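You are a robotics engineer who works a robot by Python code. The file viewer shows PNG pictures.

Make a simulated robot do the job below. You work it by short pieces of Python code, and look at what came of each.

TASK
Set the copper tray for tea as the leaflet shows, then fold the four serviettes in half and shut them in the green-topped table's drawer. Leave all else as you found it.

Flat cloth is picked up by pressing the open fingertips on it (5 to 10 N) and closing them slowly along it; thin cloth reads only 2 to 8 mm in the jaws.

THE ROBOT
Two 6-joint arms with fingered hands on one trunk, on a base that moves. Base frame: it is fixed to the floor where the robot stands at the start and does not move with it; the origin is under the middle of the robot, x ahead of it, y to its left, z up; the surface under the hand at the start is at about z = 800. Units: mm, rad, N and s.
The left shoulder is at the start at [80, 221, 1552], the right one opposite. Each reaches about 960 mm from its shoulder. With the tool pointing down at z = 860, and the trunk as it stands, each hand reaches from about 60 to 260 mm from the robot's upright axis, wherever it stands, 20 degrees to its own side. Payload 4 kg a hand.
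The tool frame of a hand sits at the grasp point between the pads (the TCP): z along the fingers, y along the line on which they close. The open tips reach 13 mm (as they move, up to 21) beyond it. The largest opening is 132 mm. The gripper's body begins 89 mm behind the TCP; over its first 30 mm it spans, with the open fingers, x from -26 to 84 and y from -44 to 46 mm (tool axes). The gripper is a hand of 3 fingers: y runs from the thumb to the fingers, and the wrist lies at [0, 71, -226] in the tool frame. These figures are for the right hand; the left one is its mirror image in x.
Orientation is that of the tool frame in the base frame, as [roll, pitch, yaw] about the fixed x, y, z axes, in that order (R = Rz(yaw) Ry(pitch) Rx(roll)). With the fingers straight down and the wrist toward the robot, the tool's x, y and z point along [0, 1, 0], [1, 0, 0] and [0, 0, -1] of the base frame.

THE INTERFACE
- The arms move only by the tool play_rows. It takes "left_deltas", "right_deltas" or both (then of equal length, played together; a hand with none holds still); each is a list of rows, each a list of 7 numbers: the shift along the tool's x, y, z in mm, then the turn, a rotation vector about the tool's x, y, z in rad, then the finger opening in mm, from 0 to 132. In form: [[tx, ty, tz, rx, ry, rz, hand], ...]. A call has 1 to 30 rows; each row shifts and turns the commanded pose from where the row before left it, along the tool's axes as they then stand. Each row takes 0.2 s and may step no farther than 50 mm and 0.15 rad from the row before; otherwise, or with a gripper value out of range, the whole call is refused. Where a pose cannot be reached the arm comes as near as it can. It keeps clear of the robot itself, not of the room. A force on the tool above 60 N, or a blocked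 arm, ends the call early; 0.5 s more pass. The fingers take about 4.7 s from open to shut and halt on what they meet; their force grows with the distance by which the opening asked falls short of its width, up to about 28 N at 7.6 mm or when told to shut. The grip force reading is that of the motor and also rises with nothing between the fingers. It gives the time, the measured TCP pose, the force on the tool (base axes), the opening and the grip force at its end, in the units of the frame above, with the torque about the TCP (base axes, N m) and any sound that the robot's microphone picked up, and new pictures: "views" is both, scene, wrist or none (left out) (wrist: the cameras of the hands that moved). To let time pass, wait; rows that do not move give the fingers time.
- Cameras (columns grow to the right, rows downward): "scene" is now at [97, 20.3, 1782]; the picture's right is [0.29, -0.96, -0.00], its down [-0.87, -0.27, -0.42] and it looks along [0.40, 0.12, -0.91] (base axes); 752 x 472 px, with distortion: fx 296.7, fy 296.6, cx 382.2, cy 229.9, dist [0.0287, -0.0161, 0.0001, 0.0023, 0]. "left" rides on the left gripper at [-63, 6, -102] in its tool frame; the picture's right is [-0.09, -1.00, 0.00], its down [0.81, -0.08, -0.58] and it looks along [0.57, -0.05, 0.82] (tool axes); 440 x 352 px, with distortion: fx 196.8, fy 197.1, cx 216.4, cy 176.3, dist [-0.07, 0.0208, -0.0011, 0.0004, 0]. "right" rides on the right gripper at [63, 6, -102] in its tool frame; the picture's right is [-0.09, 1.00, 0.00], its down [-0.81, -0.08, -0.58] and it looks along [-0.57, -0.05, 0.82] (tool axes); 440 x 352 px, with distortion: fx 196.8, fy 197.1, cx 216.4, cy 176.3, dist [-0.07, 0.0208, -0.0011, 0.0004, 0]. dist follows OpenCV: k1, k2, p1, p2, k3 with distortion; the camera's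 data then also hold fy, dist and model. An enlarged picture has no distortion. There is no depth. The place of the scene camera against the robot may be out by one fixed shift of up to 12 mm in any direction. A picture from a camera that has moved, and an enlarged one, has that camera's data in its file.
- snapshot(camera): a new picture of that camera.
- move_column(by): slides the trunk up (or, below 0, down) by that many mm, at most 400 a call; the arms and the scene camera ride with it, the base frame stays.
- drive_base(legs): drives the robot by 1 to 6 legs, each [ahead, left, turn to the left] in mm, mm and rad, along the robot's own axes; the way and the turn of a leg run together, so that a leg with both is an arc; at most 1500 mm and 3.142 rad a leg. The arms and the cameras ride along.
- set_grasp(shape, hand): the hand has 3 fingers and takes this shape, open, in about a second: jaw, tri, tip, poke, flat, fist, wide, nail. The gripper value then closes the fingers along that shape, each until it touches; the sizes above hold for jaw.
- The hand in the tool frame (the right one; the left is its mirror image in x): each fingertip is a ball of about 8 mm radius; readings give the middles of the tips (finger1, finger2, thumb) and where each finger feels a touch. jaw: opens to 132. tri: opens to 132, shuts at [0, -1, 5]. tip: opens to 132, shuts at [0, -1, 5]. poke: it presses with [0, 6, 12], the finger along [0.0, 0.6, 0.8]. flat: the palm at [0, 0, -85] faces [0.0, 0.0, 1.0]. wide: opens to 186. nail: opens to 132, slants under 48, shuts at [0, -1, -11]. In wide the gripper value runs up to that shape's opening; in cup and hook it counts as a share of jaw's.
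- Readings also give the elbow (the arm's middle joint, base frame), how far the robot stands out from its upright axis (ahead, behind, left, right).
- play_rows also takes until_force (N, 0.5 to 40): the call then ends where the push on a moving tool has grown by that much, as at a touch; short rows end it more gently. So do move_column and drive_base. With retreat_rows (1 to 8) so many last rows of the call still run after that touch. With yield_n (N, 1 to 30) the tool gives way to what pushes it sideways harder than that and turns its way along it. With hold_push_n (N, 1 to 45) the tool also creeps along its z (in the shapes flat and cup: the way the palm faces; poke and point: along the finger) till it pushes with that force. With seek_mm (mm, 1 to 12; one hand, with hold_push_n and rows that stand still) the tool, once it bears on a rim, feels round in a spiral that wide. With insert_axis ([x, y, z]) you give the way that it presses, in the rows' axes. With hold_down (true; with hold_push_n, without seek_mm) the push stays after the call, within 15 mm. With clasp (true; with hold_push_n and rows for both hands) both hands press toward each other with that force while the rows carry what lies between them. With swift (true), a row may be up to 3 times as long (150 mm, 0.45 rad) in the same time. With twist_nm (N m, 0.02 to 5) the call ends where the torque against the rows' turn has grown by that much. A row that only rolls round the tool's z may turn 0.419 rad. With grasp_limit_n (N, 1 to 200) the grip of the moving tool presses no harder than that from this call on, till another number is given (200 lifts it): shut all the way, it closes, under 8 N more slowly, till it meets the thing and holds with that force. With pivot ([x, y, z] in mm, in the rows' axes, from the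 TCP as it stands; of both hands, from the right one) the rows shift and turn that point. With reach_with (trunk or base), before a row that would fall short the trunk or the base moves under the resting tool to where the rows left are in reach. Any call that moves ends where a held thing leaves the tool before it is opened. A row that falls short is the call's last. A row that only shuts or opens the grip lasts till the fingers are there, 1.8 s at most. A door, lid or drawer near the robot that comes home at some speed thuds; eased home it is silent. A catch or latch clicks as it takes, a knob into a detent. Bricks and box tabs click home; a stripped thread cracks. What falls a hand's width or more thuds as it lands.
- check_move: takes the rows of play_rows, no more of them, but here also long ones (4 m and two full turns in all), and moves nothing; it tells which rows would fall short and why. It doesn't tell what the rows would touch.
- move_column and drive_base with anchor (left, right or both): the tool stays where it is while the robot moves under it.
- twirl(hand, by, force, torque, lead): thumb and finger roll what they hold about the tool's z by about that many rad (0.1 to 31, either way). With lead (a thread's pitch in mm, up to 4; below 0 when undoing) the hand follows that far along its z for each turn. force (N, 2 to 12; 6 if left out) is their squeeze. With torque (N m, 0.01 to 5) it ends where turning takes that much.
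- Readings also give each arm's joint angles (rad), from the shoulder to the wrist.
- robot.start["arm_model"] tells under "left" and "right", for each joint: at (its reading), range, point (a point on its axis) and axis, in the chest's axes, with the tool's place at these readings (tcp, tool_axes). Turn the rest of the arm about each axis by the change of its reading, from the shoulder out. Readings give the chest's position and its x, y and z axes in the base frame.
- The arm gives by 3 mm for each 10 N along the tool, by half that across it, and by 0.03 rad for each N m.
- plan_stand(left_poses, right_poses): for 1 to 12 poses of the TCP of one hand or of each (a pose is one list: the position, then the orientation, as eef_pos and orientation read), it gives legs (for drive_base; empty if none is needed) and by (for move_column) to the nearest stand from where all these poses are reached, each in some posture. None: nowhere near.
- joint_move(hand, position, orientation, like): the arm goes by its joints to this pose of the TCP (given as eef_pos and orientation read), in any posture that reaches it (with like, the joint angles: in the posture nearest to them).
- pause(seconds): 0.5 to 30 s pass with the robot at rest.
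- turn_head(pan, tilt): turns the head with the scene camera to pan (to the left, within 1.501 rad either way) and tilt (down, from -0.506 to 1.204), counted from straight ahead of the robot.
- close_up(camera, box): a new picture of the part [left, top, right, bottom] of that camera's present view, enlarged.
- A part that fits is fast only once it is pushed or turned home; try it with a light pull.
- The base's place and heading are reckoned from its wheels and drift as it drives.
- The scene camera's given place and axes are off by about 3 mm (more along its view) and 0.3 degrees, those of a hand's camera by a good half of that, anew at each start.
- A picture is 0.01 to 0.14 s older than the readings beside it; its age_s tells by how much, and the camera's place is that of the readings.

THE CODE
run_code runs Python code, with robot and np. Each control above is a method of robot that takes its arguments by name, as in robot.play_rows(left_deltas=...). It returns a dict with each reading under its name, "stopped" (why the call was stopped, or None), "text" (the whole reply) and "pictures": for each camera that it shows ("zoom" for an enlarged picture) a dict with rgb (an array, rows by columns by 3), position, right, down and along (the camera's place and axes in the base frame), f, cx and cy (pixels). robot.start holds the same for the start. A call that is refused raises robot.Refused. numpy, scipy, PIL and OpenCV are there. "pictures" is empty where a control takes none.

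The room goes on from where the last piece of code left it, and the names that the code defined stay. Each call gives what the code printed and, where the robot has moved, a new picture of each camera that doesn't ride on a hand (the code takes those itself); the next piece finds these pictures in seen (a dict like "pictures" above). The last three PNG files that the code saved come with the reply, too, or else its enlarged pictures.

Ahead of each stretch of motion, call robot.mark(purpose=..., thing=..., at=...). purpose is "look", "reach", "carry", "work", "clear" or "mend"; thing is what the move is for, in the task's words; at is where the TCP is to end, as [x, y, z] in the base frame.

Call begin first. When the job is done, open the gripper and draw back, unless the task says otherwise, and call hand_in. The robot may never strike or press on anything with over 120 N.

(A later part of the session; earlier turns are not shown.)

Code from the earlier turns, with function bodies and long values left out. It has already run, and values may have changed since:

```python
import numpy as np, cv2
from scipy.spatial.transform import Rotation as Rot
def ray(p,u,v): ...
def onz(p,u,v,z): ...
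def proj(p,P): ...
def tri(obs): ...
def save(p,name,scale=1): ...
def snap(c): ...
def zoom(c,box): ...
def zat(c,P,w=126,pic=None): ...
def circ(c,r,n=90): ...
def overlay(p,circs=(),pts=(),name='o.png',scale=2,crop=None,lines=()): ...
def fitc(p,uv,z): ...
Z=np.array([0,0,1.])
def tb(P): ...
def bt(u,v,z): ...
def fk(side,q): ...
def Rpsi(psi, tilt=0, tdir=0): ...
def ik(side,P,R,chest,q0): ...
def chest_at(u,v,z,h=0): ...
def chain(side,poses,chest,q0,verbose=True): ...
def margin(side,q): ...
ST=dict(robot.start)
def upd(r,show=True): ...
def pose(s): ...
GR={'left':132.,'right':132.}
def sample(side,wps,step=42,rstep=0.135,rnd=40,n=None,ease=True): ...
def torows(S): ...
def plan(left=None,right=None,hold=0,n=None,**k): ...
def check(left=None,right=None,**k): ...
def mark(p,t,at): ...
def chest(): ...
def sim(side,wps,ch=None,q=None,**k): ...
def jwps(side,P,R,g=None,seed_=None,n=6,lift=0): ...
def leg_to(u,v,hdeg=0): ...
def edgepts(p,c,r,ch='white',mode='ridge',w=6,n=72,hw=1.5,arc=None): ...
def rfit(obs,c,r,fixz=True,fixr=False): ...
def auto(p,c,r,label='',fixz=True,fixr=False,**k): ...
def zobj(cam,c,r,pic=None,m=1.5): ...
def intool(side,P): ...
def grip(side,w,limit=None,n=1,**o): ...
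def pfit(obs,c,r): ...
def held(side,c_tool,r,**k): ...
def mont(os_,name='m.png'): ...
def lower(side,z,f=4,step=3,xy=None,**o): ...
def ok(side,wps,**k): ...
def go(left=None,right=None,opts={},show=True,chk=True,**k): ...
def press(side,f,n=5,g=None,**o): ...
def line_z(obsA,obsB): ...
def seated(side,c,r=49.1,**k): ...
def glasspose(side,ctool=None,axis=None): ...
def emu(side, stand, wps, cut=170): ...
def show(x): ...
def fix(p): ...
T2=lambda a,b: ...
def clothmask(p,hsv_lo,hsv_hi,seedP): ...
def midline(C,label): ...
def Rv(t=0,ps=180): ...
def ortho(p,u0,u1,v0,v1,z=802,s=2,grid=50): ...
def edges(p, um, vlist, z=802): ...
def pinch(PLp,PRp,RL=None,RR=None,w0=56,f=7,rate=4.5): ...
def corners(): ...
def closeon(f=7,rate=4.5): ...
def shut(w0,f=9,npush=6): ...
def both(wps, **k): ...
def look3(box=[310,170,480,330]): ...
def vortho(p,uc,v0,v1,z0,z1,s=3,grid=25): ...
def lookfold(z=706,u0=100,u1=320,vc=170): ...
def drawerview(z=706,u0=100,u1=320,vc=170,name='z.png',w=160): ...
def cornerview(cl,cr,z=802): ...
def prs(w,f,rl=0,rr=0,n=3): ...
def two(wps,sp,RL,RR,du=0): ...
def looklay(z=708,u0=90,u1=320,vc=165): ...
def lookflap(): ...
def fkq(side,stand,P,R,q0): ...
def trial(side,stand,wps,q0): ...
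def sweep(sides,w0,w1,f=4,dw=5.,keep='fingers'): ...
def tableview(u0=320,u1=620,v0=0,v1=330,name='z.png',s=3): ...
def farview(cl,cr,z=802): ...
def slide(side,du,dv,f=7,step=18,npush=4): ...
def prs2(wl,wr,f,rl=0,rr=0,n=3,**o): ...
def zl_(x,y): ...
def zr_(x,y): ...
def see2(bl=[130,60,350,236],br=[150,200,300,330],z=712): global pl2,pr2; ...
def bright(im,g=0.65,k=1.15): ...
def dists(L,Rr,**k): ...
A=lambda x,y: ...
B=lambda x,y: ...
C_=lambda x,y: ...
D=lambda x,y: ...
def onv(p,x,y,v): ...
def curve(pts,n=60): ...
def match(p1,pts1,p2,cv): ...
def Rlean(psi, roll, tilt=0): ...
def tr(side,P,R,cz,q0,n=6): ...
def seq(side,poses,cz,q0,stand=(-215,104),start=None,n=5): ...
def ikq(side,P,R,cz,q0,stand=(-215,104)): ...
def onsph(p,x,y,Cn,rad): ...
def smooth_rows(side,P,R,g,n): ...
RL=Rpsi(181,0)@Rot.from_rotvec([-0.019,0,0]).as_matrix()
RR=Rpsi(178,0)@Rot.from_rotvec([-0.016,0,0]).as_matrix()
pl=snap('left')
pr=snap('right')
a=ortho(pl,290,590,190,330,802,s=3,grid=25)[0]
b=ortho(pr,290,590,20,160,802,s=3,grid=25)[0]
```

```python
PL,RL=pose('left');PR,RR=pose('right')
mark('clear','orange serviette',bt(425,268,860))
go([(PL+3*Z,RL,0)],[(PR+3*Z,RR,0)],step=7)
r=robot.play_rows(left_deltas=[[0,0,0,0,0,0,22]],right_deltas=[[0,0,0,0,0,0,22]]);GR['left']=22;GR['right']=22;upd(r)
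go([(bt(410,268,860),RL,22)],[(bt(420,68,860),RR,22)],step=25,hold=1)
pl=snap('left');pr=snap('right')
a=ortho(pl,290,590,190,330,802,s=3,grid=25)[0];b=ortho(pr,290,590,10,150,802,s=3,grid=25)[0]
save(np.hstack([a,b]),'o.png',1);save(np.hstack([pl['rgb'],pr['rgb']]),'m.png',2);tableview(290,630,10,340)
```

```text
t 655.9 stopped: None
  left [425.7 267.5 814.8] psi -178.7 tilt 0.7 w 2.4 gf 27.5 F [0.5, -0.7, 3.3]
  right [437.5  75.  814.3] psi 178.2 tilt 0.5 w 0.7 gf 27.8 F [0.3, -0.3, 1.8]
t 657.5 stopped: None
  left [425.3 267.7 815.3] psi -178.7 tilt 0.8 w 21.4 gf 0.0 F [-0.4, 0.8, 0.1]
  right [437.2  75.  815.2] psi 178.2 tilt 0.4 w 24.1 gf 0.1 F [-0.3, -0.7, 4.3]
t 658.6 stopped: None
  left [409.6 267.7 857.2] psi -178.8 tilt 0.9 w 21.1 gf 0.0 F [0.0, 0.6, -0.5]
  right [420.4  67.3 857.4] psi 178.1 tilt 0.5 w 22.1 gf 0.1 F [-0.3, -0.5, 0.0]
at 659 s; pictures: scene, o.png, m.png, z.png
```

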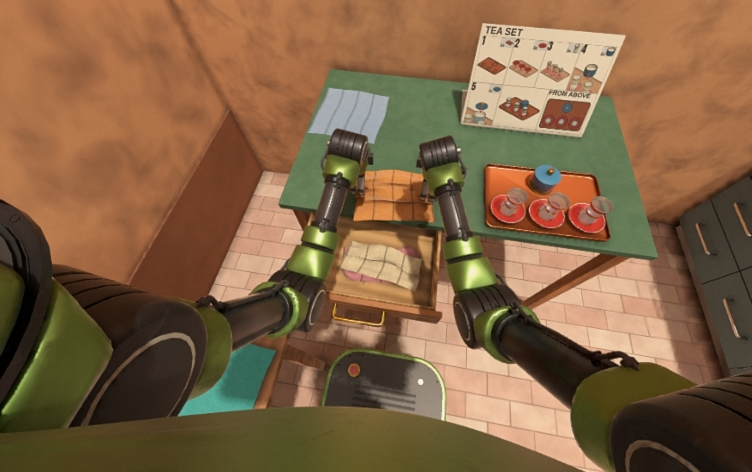

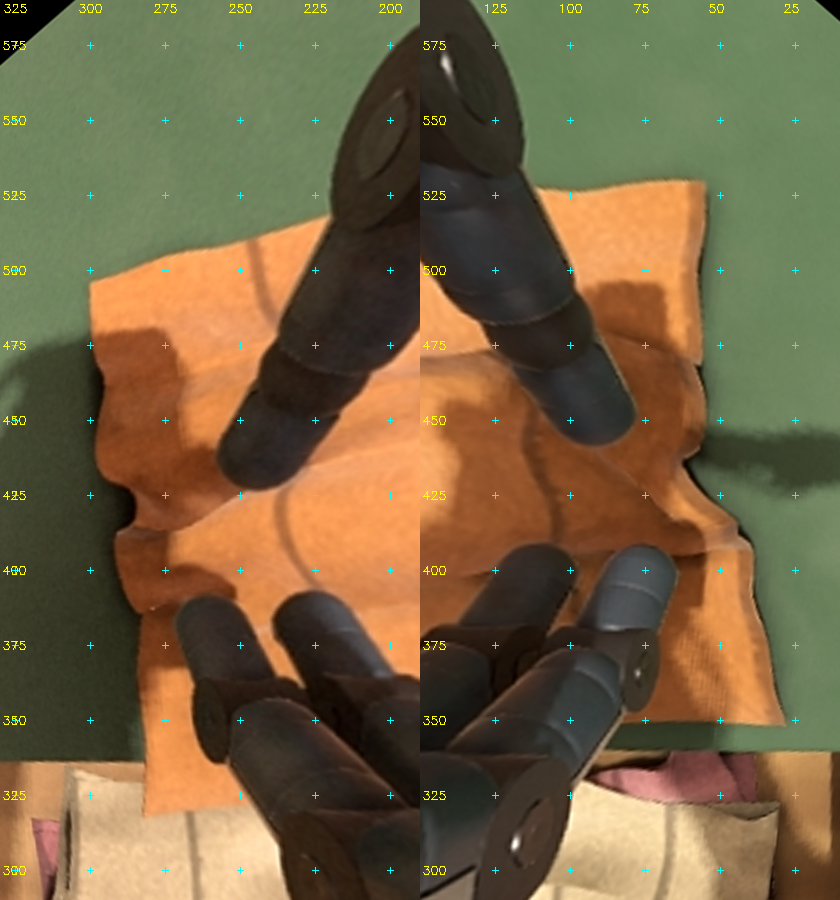

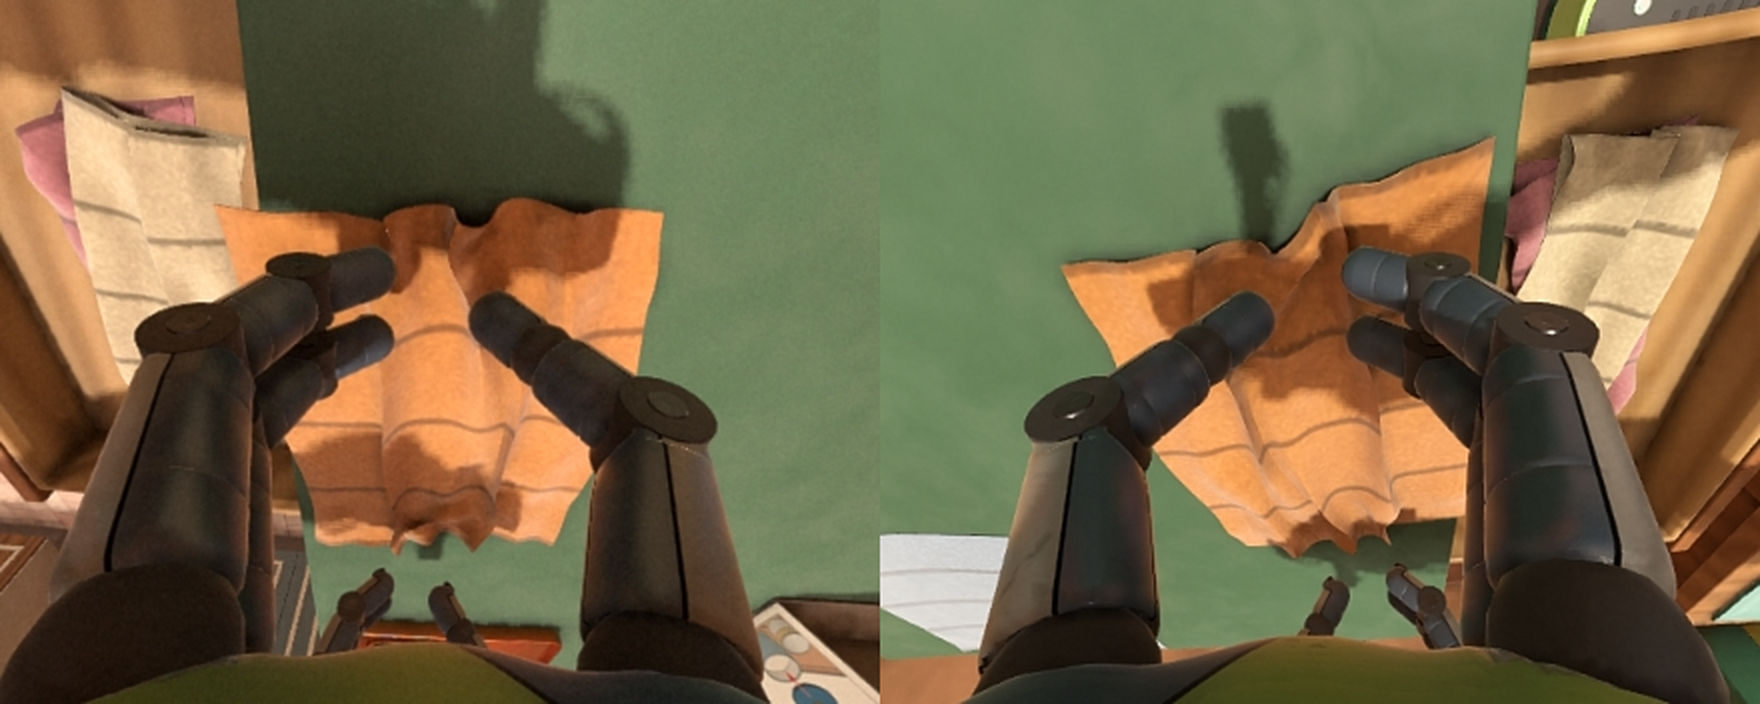

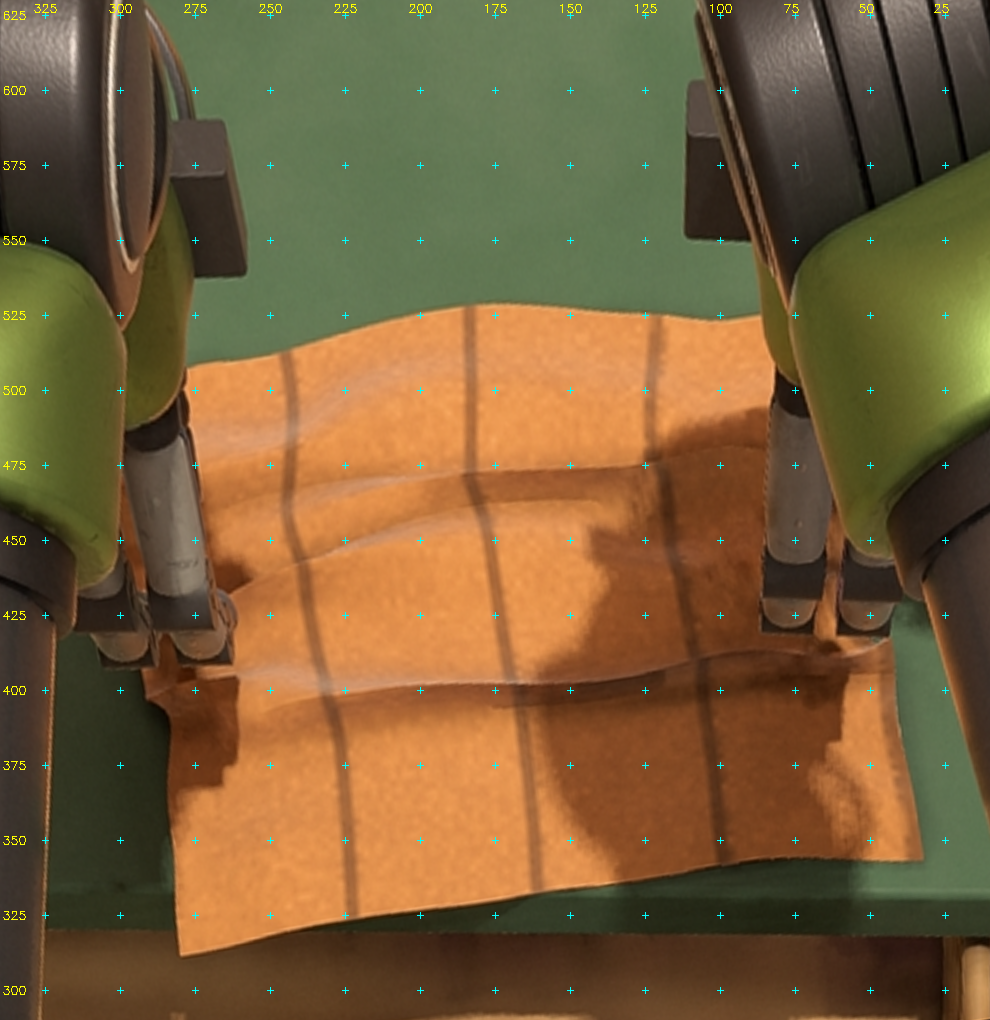

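```python
RL=Rpsi(183,0);RR=Rpsi(180,0)
mark('reach','orange serviette',bt(360,258,815))
go([(bt(362,258,838),RL,8),(bt(360,258,817),RL,6)],[(bt(387,54,838),RR,8),(bt(386,54,817),RR,6)],step=20,rnd=12,hold=1)
prs2(6,6,7,n=4)
def slide(dl,dr,f,n,g=6):
    o={}
    for s,d in (('left',dl),('right',dr)):
        if d is None: continue
        R=pose(s)[1];t=R.T@bt(d[0],d[1],0)/n;o[s+'_deltas']=[[float(t[0]),float(t[1]),0,0,0,0,g]]*n
    r=robot.play_rows(**o,hold_push_n=f);upd(r);return r
mark('work','orange serviette',bt(349,62,815))
slide((-10,2),(-37,8),7,5)
pl=snap('left');pr=snap('right')
a=ortho(pl,280,480,190,330,802,s=4,grid=25)[0];b=ortho(pr,280,480,0,140,802,s=4,grid=25)[0]
save(np.hstack([a,b]),'o.png',1);tableview(280,560,10,340)
```

```text
t 660.4 stopped: None
  left [359.6 258.5 816.8] psi -177.1 tilt 0.4 w 5.8 gf 0.0 F [-0.3, 0.6, 0.0]
  right [385.7  54.7 817.3] psi -179.8 tilt 0.3 w 5.1 gf 0.0 F [0.0, -0.3, 0.2]
t 661.9 stopped: None
  left [359.7 258.5 814.6] psi -177.1 tilt 0.5 w 6.5 gf 0.1 F [-0.3, 1.9, 8.2]
  right [386.   54.9 814.8] psi -179.9 tilt 0.4 w 6.5 gf 0.0 F [-1.0, -0.9, 9.1]
left [[-11.7, 10.9, 5.3], [11.9, 10.8, 5.1], [0.2, -12.2, 4.5]] [-0.45, 1.3, 5.56] [-0.062, 0.149, 0.039]
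right [[11.9, 10.7, 5.0], [-11.4, 11.0, 5.2], [0.0, -12.2, 4.6]] [-0.28, -0.69, 5.63] [-0.041, -0.003, -0.01]
t 663.5 stopped: None
  left [352.3 259.2 815. ] psi -177.1 tilt 0.9 w 6.1 gf 0.0 F [3.3, -1.1, 6.3]
  right [350.8  62.1 814.8] psi -179.8 tilt 0.6 w 5.8 gf 0.0 F [4.1, -2.4, 5.7]
at 664 s; pictures: scene, o.png, z.png
```

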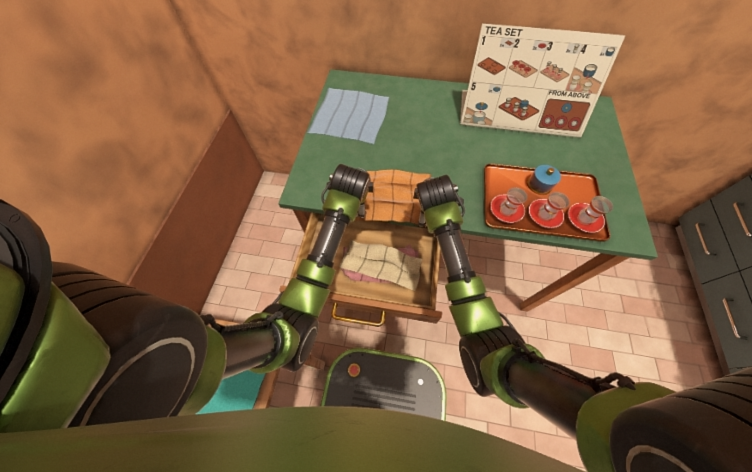

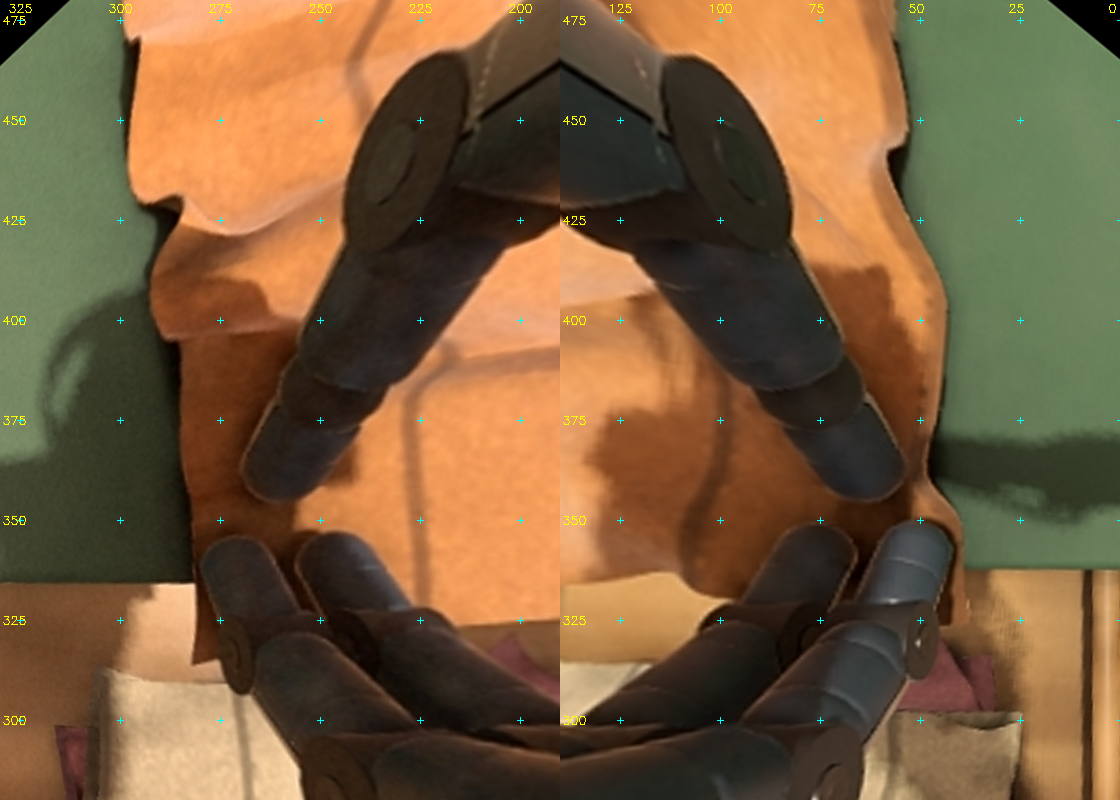

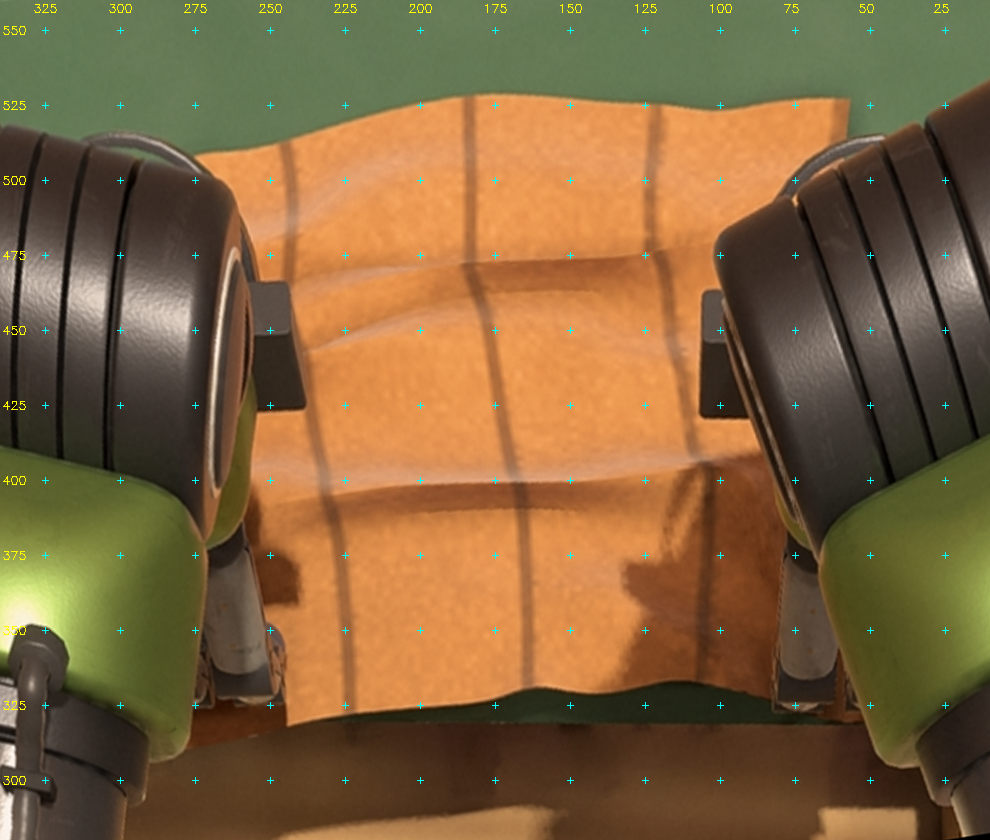

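```python
mark('work','orange serviette',bt(336,63,815))
slide((-9,0),(-16,1),7,3)
pl=snap('left');pr=snap('right')
a=ortho(pl,280,420,190,330,802,s=4,grid=25)[0];b=ortho(pr,280,420,0,140,802,s=4,grid=25)[0]
save(np.hstack([a,b]),'o.png',1)
qL=np.array(ST['left_joint angles']);qR=np.array(ST['right_joint angles'])
for ps,td in ((180,0),(188,8),(195,15)):
    print(ps)
    seq('left',[(bt(320,264,850),Rpsi(ps,20,td)),(bt(285,264,815),Rpsi(ps,45,td)),(bt(322,264,803),Rpsi(ps,56,td))],1362,qL,n=4)
seq('right',[(bt(320,56,850),Rpsi(180,20,0)),(bt(285,56,815),Rpsi(180,45,0)),(bt(322,56,803),Rpsi(180,56,0))],1362,qR,n=4)
```

```text
t 665.1 stopped: None
  left [343.9 259.8 814.8] psi -177.1 tilt 1.0 w 7.8 gf 0.0 F [4.6, -0.6, 6.9]
  right [336.1  63.1 815.3] psi -179.9 tilt 0.8 w 7.1 gf 0.1 F [4.2, -3.0, 8.0]
  | left_touch: [-, -, [0.7, -17.3, 15.0]]
180
   left [320. 264. 850.] e0/0 m0.12/0.10 [-0.19 -0.15  1.98 -0.23 -0.81 -2.89] elbow [-158.  328.  986.]
   left [285. 264. 815.] e0/0 m0.71/0.21 [-0.28 -0.41  1.86 -1.67 -0.28 -1.44] elbow [-247.  355. 1003.]
   left [322. 264. 803.] e0/0 m0.35/0.35 [-0.25 -0.32  1.63 -2.52 -0.44 -0.6 ] elbow [-216.  344.  994.]
188
   left [320. 264. 850.] e0/0 m0.36/0.14 [-0.25 -0.14  1.97 -0.44 -0.87 -2.64] elbow [-152.  328.  986.]
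   left [285. 264. 815.] e0/0 m0.73/0.51 [-0.39 -0.38  1.84 -1.58 -0.53 -1.5 ] elbow [-233.  364. 1000.]
   left [322. 264. 803.] e0/0 m0.68/0.68 [-0.37 -0.29  1.6  -2.14 -0.62 -0.96] elbow [-202.  349.  992.]
195
   left [320. 264. 850.] e0/0 m0.54/0.18 [-0.3  -0.12  1.95 -0.6  -0.95 -2.46] elbow [-144.  326.  986.]
   left [285. 264. 815.] e0/0 m0.76/0.62 [-0.48 -0.34  1.81 -1.55 -0.74 -1.52] elbow [-216.  365.  996.]
   left [322. 264. 803.] e0/0 m0.66/0.66 [-0.46 -0.25  1.57 -1.97 -0.79 -1.11] elbow [-186.  348.  989.]
   right [320.  56. 850.] e0/0 m0.49/0.34 [-0.5  -0.05  1.88 -0.55 -0.92 -2.52] elbow [-121. -108.  986.]
   right [285.  56. 815.] e0/0 m0.75/0.65 [-0.68 -0.27  1.75 -1.53 -0.68 -1.55] elbow [-187. -157.  990.]
   right [322.  56. 803.] e0/0 m0.64/0.64 [-0.64 -0.19  1.52 -2.02 -0.72 -1.08] elbow [-164. -137.  987.]
at 665 s; pictures: scene, o.png
```

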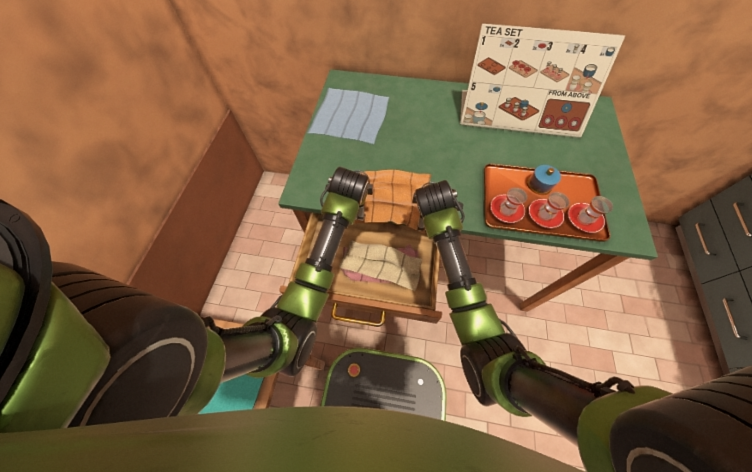

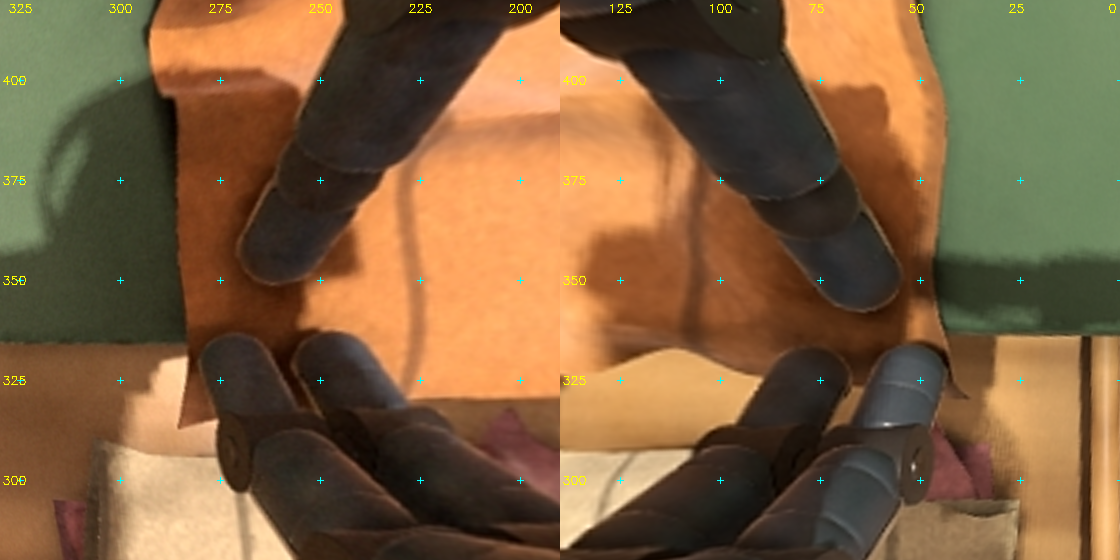

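```python
RLg=Rpsi(185,56,5);RRg=Rpsi(180,56,0)
mark('reach','orange serviette',bt(272,262,806))
go([(bt(342,260,836),Rpsi(183,3,3),12),(bt(300,261,838),Rpsi(185,30,5),24),(bt(272,262,806),RLg,28)],[(bt(335,62,836),Rpsi(180,3,0),12),(bt(298,60,838),Rpsi(180,30,0),24),(bt(272,58,806),RRg,28)],step=25,rnd=15,hold=1)
pl=snap('left');pr=snap('right')
save(bright(np.hstack([pl['rgb'],pr['rgb']]),.8,1.05),'m.png',2);tableview(270,560,10,340)
```

```text
t 667.9 stopped: None
  left [268.2 263.2 802.5] psi -175.3 tilt 55.2 w 27.9 gf 0.0 F [-1.1, 0.4, -0.7]
  right [268.2  57.9 801.9] psi -179.6 tilt 55.5 w 27.2 gf 0.0 F [0.4, -0.7, -0.7]
at 668 s; pictures: scene, m.png, z.png
```

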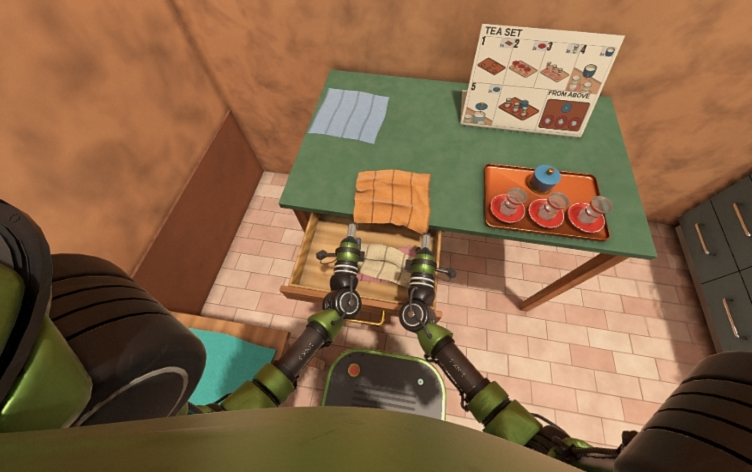

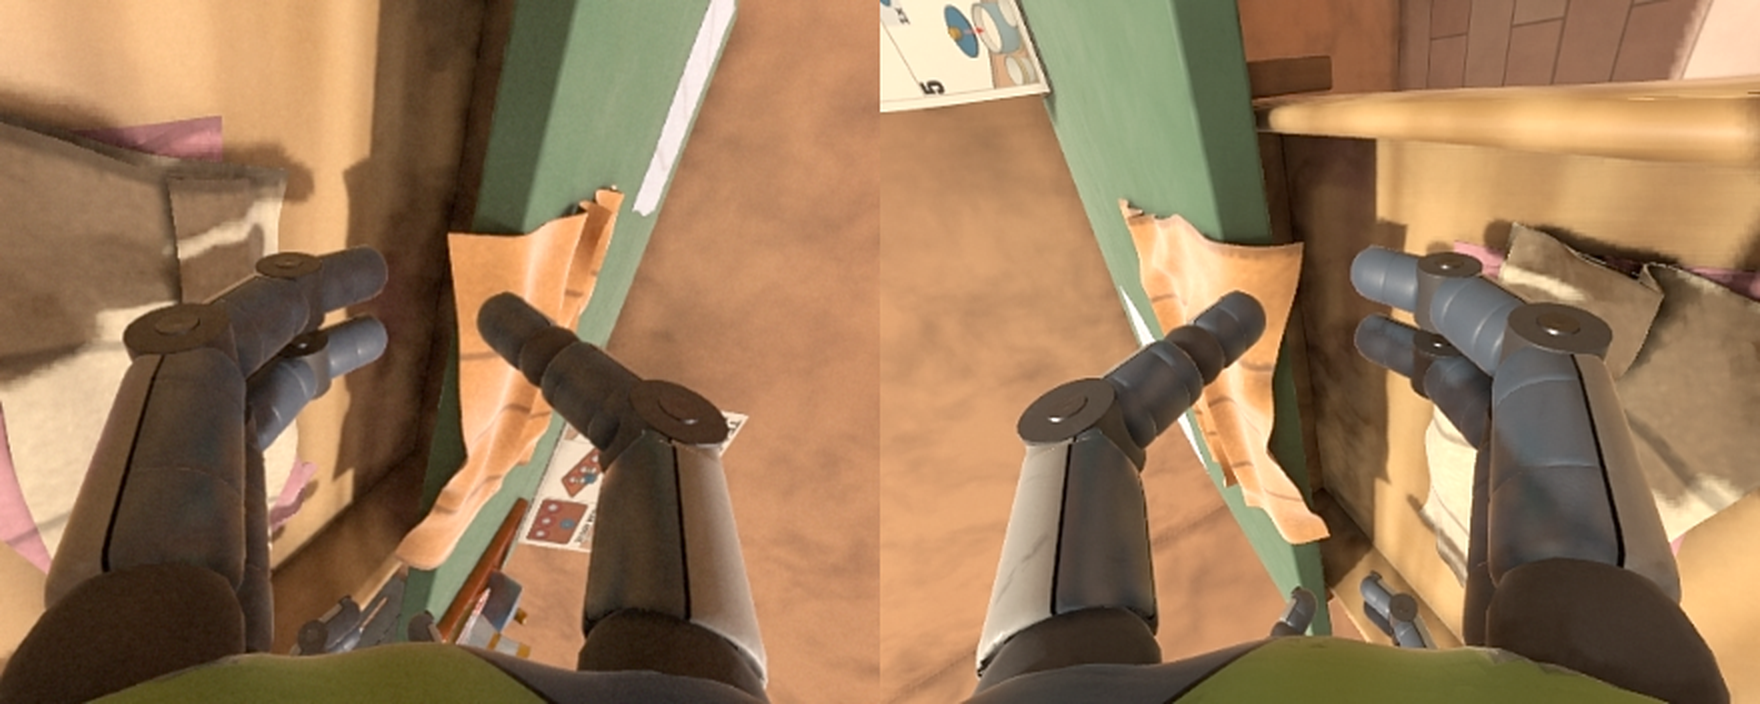

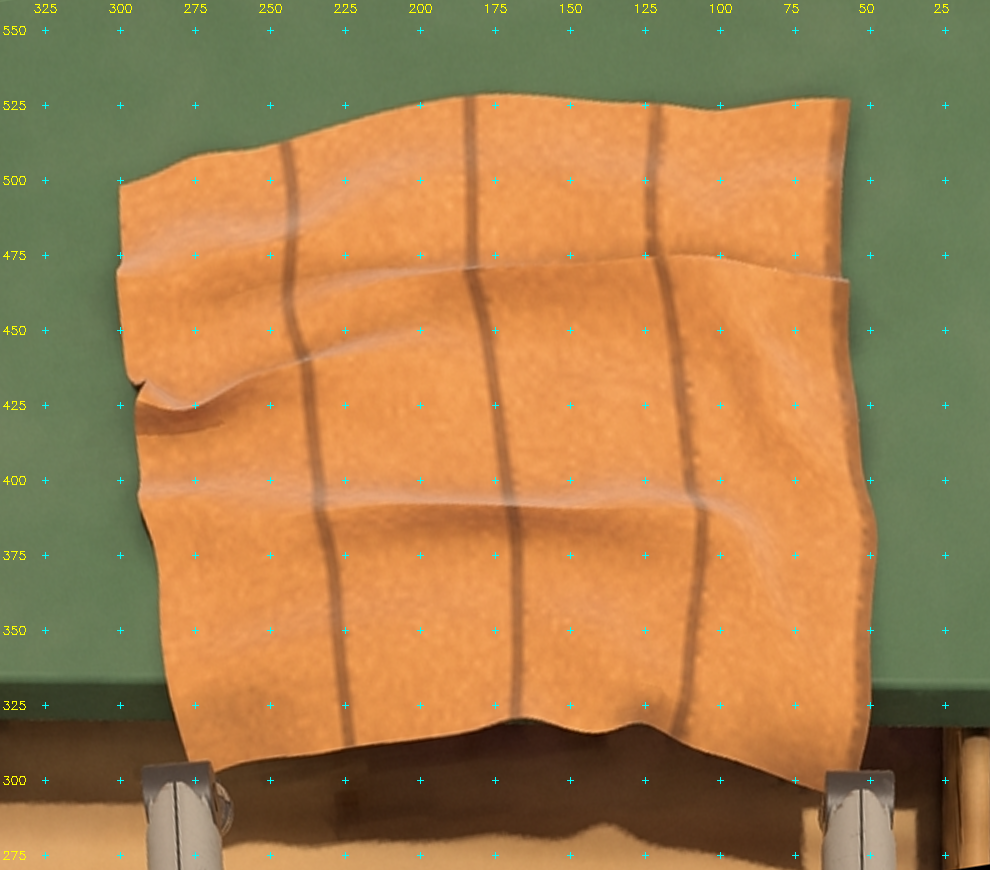

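```python
zl1=zoom('left',[200,95,290,167]);zl2=zoom('left',[180,240,260,304]);zr1=zoom('right',[150,95,240,167]);zr2=zoom('right',[170,225,250,289])
save(bright(np.hstack([zl1['rgb'],zr2['rgb']]),.85,1.0),'a.png',2);save(bright(np.hstack([zl2['rgb'],zr1['rgb']]),.85,1.0),'b.png',2)
```

```text
at 668 s; pictures: a.png, b.png
```

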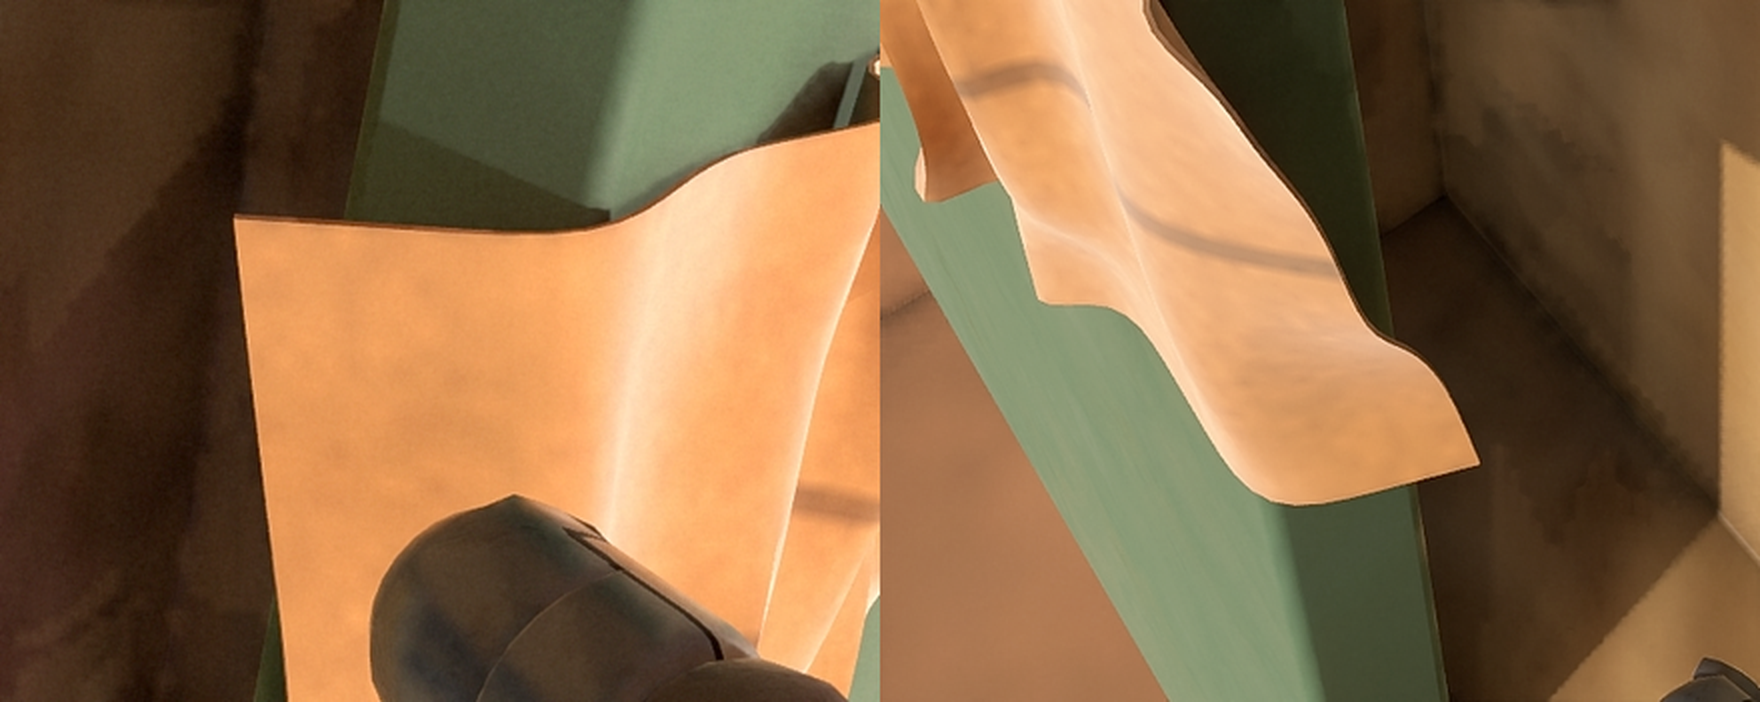

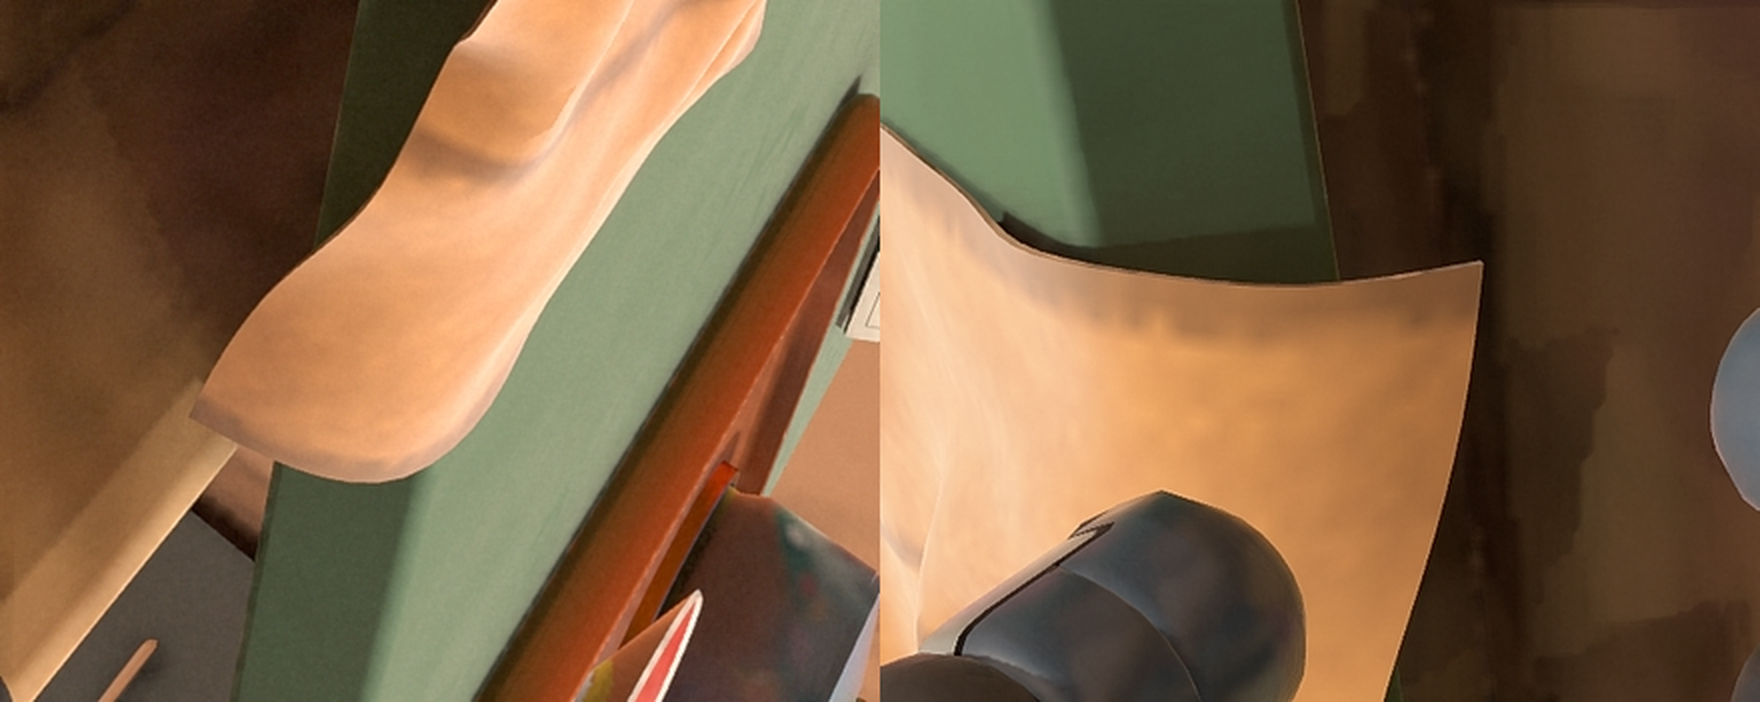

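```python
o=np.array([880,0])
X,e=tri([(zl1,234/2,214/2),(zr2,(1479-880)/2,464/2)]);print('left corner',tb(X),e)
print('left side edge');match(zl1,np.array([(330,220),(430,228),(530,233),(600,226),(660,200),(750,148)])/2,zr2,curve((np.array([(1479,464),(1410,483),(1350,498),(1295,505),(1255,490),(1225,455),(1195,410),(1165,360)])-o)/2,200))
print('left front edge');match(zl1,np.array([(245,310),(256,420),(270,550),(286,700)])/2,zr2,curve((np.array([(1479,464),(1462,420),(1440,378),(1412,352),(1378,332),(1358,305),(1338,265),(1305,205)])-o)/2,200))
X,e=tri([(zl2,190/2,415/2),(zr1,(1482-880)/2,261/2)]);print('right corner',tb(X),e)
print('right side edge');match(zr1,(np.array([(1400,274),(1310,285),(1200,280),(1100,265),(1030,247),(960,188)])-o)/2,zl2,curve(np.array([(190,415),(235,443),(290,468),(350,482),(400,478),(450,452),(490,405),(520,345)])/2,200))
print('right front edge');match(zr1,(np.array([(1477,340),(1460,450),(1430,560),(1390,700)])-o)/2,zl2,curve(np.array([(190,415),(210,375),(240,330),(270,292),(315,252),(360,210),(400,155)])/2,200))
# table front face: lower edge
print('table top edge',[tb(onz(zl1,x/2,y/2,800)) for x,y in ((600,195),(640,20))],[tb(onz(zr1,(x-880)/2,y/2,800)) for x,y in ((1095,230),(1052,20))])
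print('table lower edge',[tb(onz(zl1,x/2,y/2,775)) for x,y in ((346,205),(384,10))],[tb(onz(zr1,(x-880)/2,y/2,775)) for x,y in ((1338,275),(1298,10))])
```

```text
left corner [320.7 279.4 773.2] [1.5, 1.5]
left side edge
(np.float64(165.0), np.float64(110.0)) [323.9 280.2 779.3] 0.0
(np.float64(215.0), np.float64(114.0)) [327.5 281.1 787.1] 0.0
(np.float64(265.0), np.float64(116.5)) [331.8 282.  794.7] 0.0
(np.float64(300.0), np.float64(113.0)) [336.  283.2 799.1] 0.0
(np.float64(330.0), np.float64(100.0)) [342.9 285.3 801.5] 0.0
(np.float64(375.0), np.float64(74.0)) [366.2 287.5 801.3] 0.0
left front edge
(np.float64(122.5), np.float64(155.0)) [317.7 272.3 776.2] 0.4
(np.float64(128.0), np.float64(210.0)) [319.8 262.2 777.6] 0.0
(np.float64(135.0), np.float64(275.0)) [321.5 249.8 780.5] 0.0
(np.float64(143.0), np.float64(350.0)) [320.  236.4 785.9] 0.0
right corner [315.3  49.7 772.7] [1.6, 1.6]
right side edge
(np.float64(260.0), np.float64(137.0)) [316.6  48.9 781.8] 0.0
(np.float64(215.0), np.float64(142.5)) [319.3  48.5 789. ] 0.0
(np.float64(160.0), np.float64(140.0)) [324.9  47.4 796.3] 0.0
(np.float64(110.0), np.float64(132.5)) [333.9  46.9 801.3] 0.0
(np.float64(75.0), np.float64(123.5)) [350.4  49.1 801.6] 0.0
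(np.float64(40.0), np.float64(94.0)) [355.6  44.1 802.7] 2.3
right front edge
(np.float64(298.5), np.float64(170.0)) [321.5  58.9 772.2] 0.0
(np.float64(290.0), np.float64(225.0)) [321.9  69.  775.1] 0.0
(np.float64(275.0), np.float64(280.0)) [323.1  79.5 779.1] 0.0
(np.float64(255.0), np.float64(350.0)) [324.7  93.8 784.9] 0.0
table top edge [array([331.7, 286.6, 800. ]), array([330.8, 300.6, 800. ])] [array([336.9,  44.9, 800. ]), array([336. ,  27.5, 800. ])]
table lower edge [array([334.8, 279.2, 775. ]), array([335.1, 296.3, 775. ])] [array([341.7,  56.9, 775. ]), array([341.7,  32.4, 775. ])]
at 668 s; pictures: none, as the robot has not moved
```

```python
def fing(R,u,v,z,w): return (bt(u,v,z)-R[:,1]*(w/2+8)-R[:,2]*5,R,w)
vL,vR=264,66
pathL=[(296,761),(329,762),(327,767),(323,774),(318,782),(314,790)]
pathR=[(296,760),(330,761),(328,766),(323,773),(317,782),(313,790)]
L=[fing(RLg,u,vL,z,52) for u,z in pathL];Rr=[fing(RRg,u,vR,z,52) for u,z in pathR]
print([tb(w[0]).round(1) for w in L])
mark('reach','orange serviette',L[-1][0])
go([(bt(285,vL,797),RLg,52),L[0]],[(bt(285,vR,797),RRg,52),Rr[0]],step=12,hold=2)
print(ST['left_fingertips'],ST['right_fingertips'])
go(L[1:2],Rr[1:2],step=10,hold=1)
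pl=snap('left');pr=snap('right')
save(bright(np.hstack([zoom('left',[130,80,330,240])['rgb'],zoom('right',[110,80,310,240])['rgb']]),.8,1.05),'m.png',2)
for s in ('left','right'):
    P,R=pose(s);print([tb(P+R@np.array(t)).round(1) for t in ST[s+'_fingertips']])
```

```text
[array([310.8, 265.3, 792. ]), array([343.8, 265.3, 793. ]), array([341.8, 265.3, 798. ]), array([337.8, 265.3, 805. ]), array([332.8, 265.3, 813. ]), array([328.8, 265.3, 821. ])]
t 669.4 stopped: None
  left [311.  264.6 791.6] psi -175.2 tilt 56.1 w 51.0 gf 0.1 F [-1.5, 0.3, -0.1]
  right [310.9  66.2 791.2] psi 179.5 tilt 55.9 w 51.7 gf 0.0 F [-0.2, -0.5, -0.8]
[[-11.8, 33.6, 4.8], [11.7, 33.4, 5.6], [-0.7, -36.3, 3.7]] [[12.0, 34.4, 5.4], [-11.9, 33.9, 5.3], [-0.3, -34.9, 4.5]]
t 670.9 stopped: None
  left [343.6 265.6 793. ] psi -175.2 tilt 56.1 w 51.0 gf 0.1 F [-1.0, 0.6, -0.3]
  right [344.7  65.8 792. ] psi -179.1 tilt 55.9 w 51.7 gf 0.0 F [0.2, -0.4, -1.0]
[array([327.9, 276.2, 762.4]), array([330.7, 252.8, 762.2]), array([366.8, 268.3, 821.1])]
[array([330. ,  53.6, 760.5]), array([330. ,  77.5, 760.9]), array([368. ,  66.5, 818.4])]
at 671 s; pictures: scene, m.png
```

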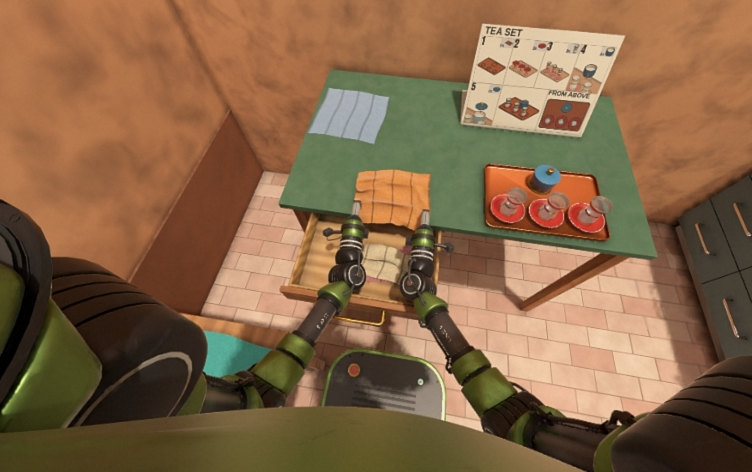

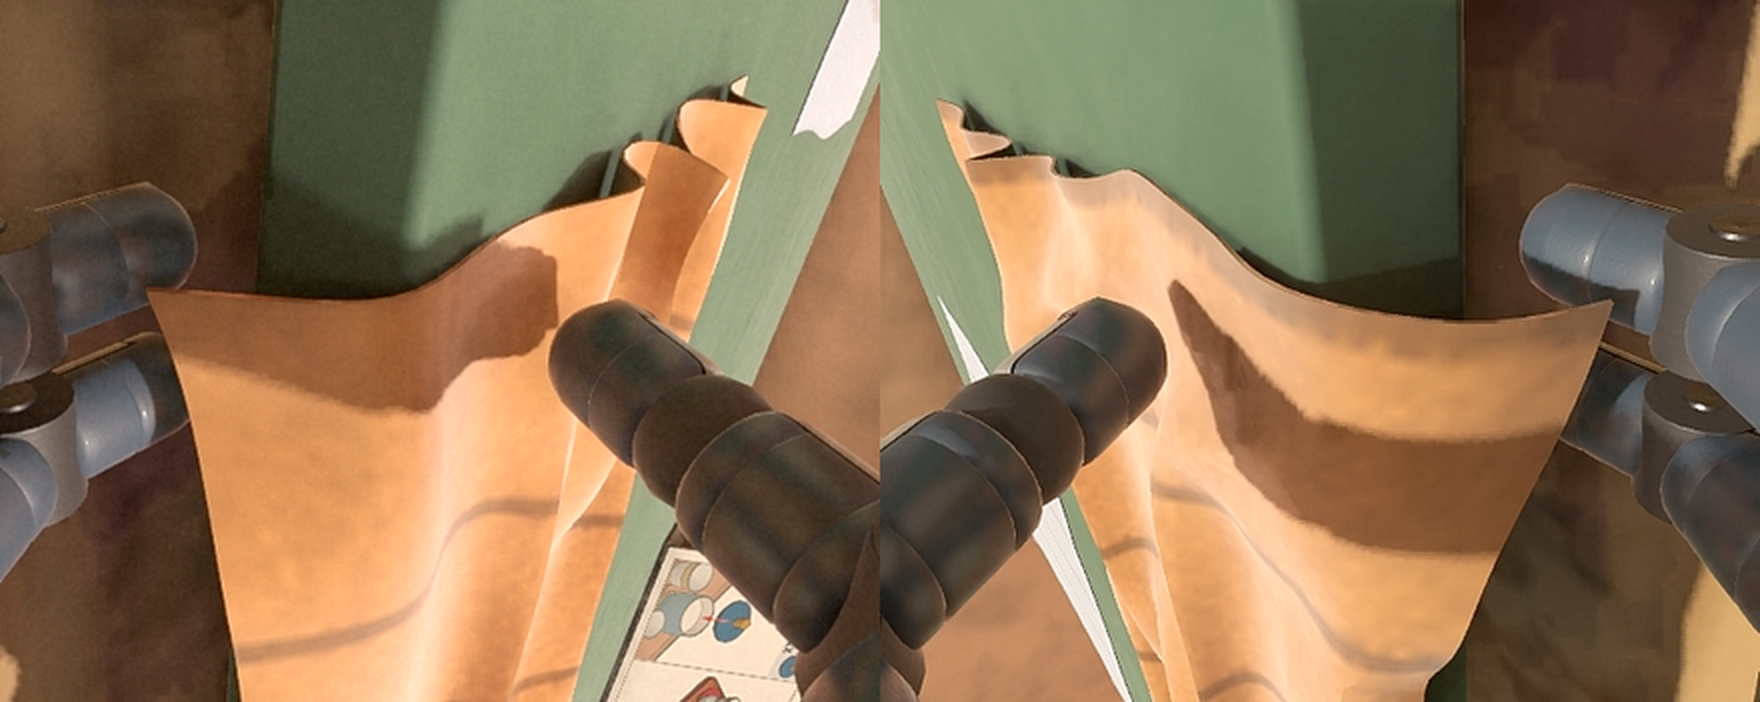

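```python
go(L[2:],Rr[2:],step=7,rnd=3,hold=1)
def jaws():
    save(bright(np.hstack([zoom('left',[130,80,330,240])['rgb'],zoom('right',[110,80,310,240])['rgb']]),.8,1.05),'m.png',2)
    for s in ('left','right'):
        P,R=pose(s);print([tb(P+R@np.array(t)).round(1) for t in ST[s+'_fingertips']])
jaws()
```

```text
t 672.6 stopped: None
  left [328.9 265.6 820.7] psi -174.7 tilt 56.0 w 51.0 gf 0.1 F [-0.8, 0.7, -1.0]
  right [328.3  66.2 820.4] psi 179.4 tilt 56.2 w 51.7 gf 0.1 F [0.8, -0.7, -1.3]
[array([313.1, 276. , 790.2]), array([316. , 252.7, 789.9]), array([352.1, 268.5, 848.7])]
[array([313.6,  54.4, 788.8]), array([313.9,  78.3, 789.3]), array([351.5,  66.3, 846.9])]
at 673 s; pictures: scene, m.png
```

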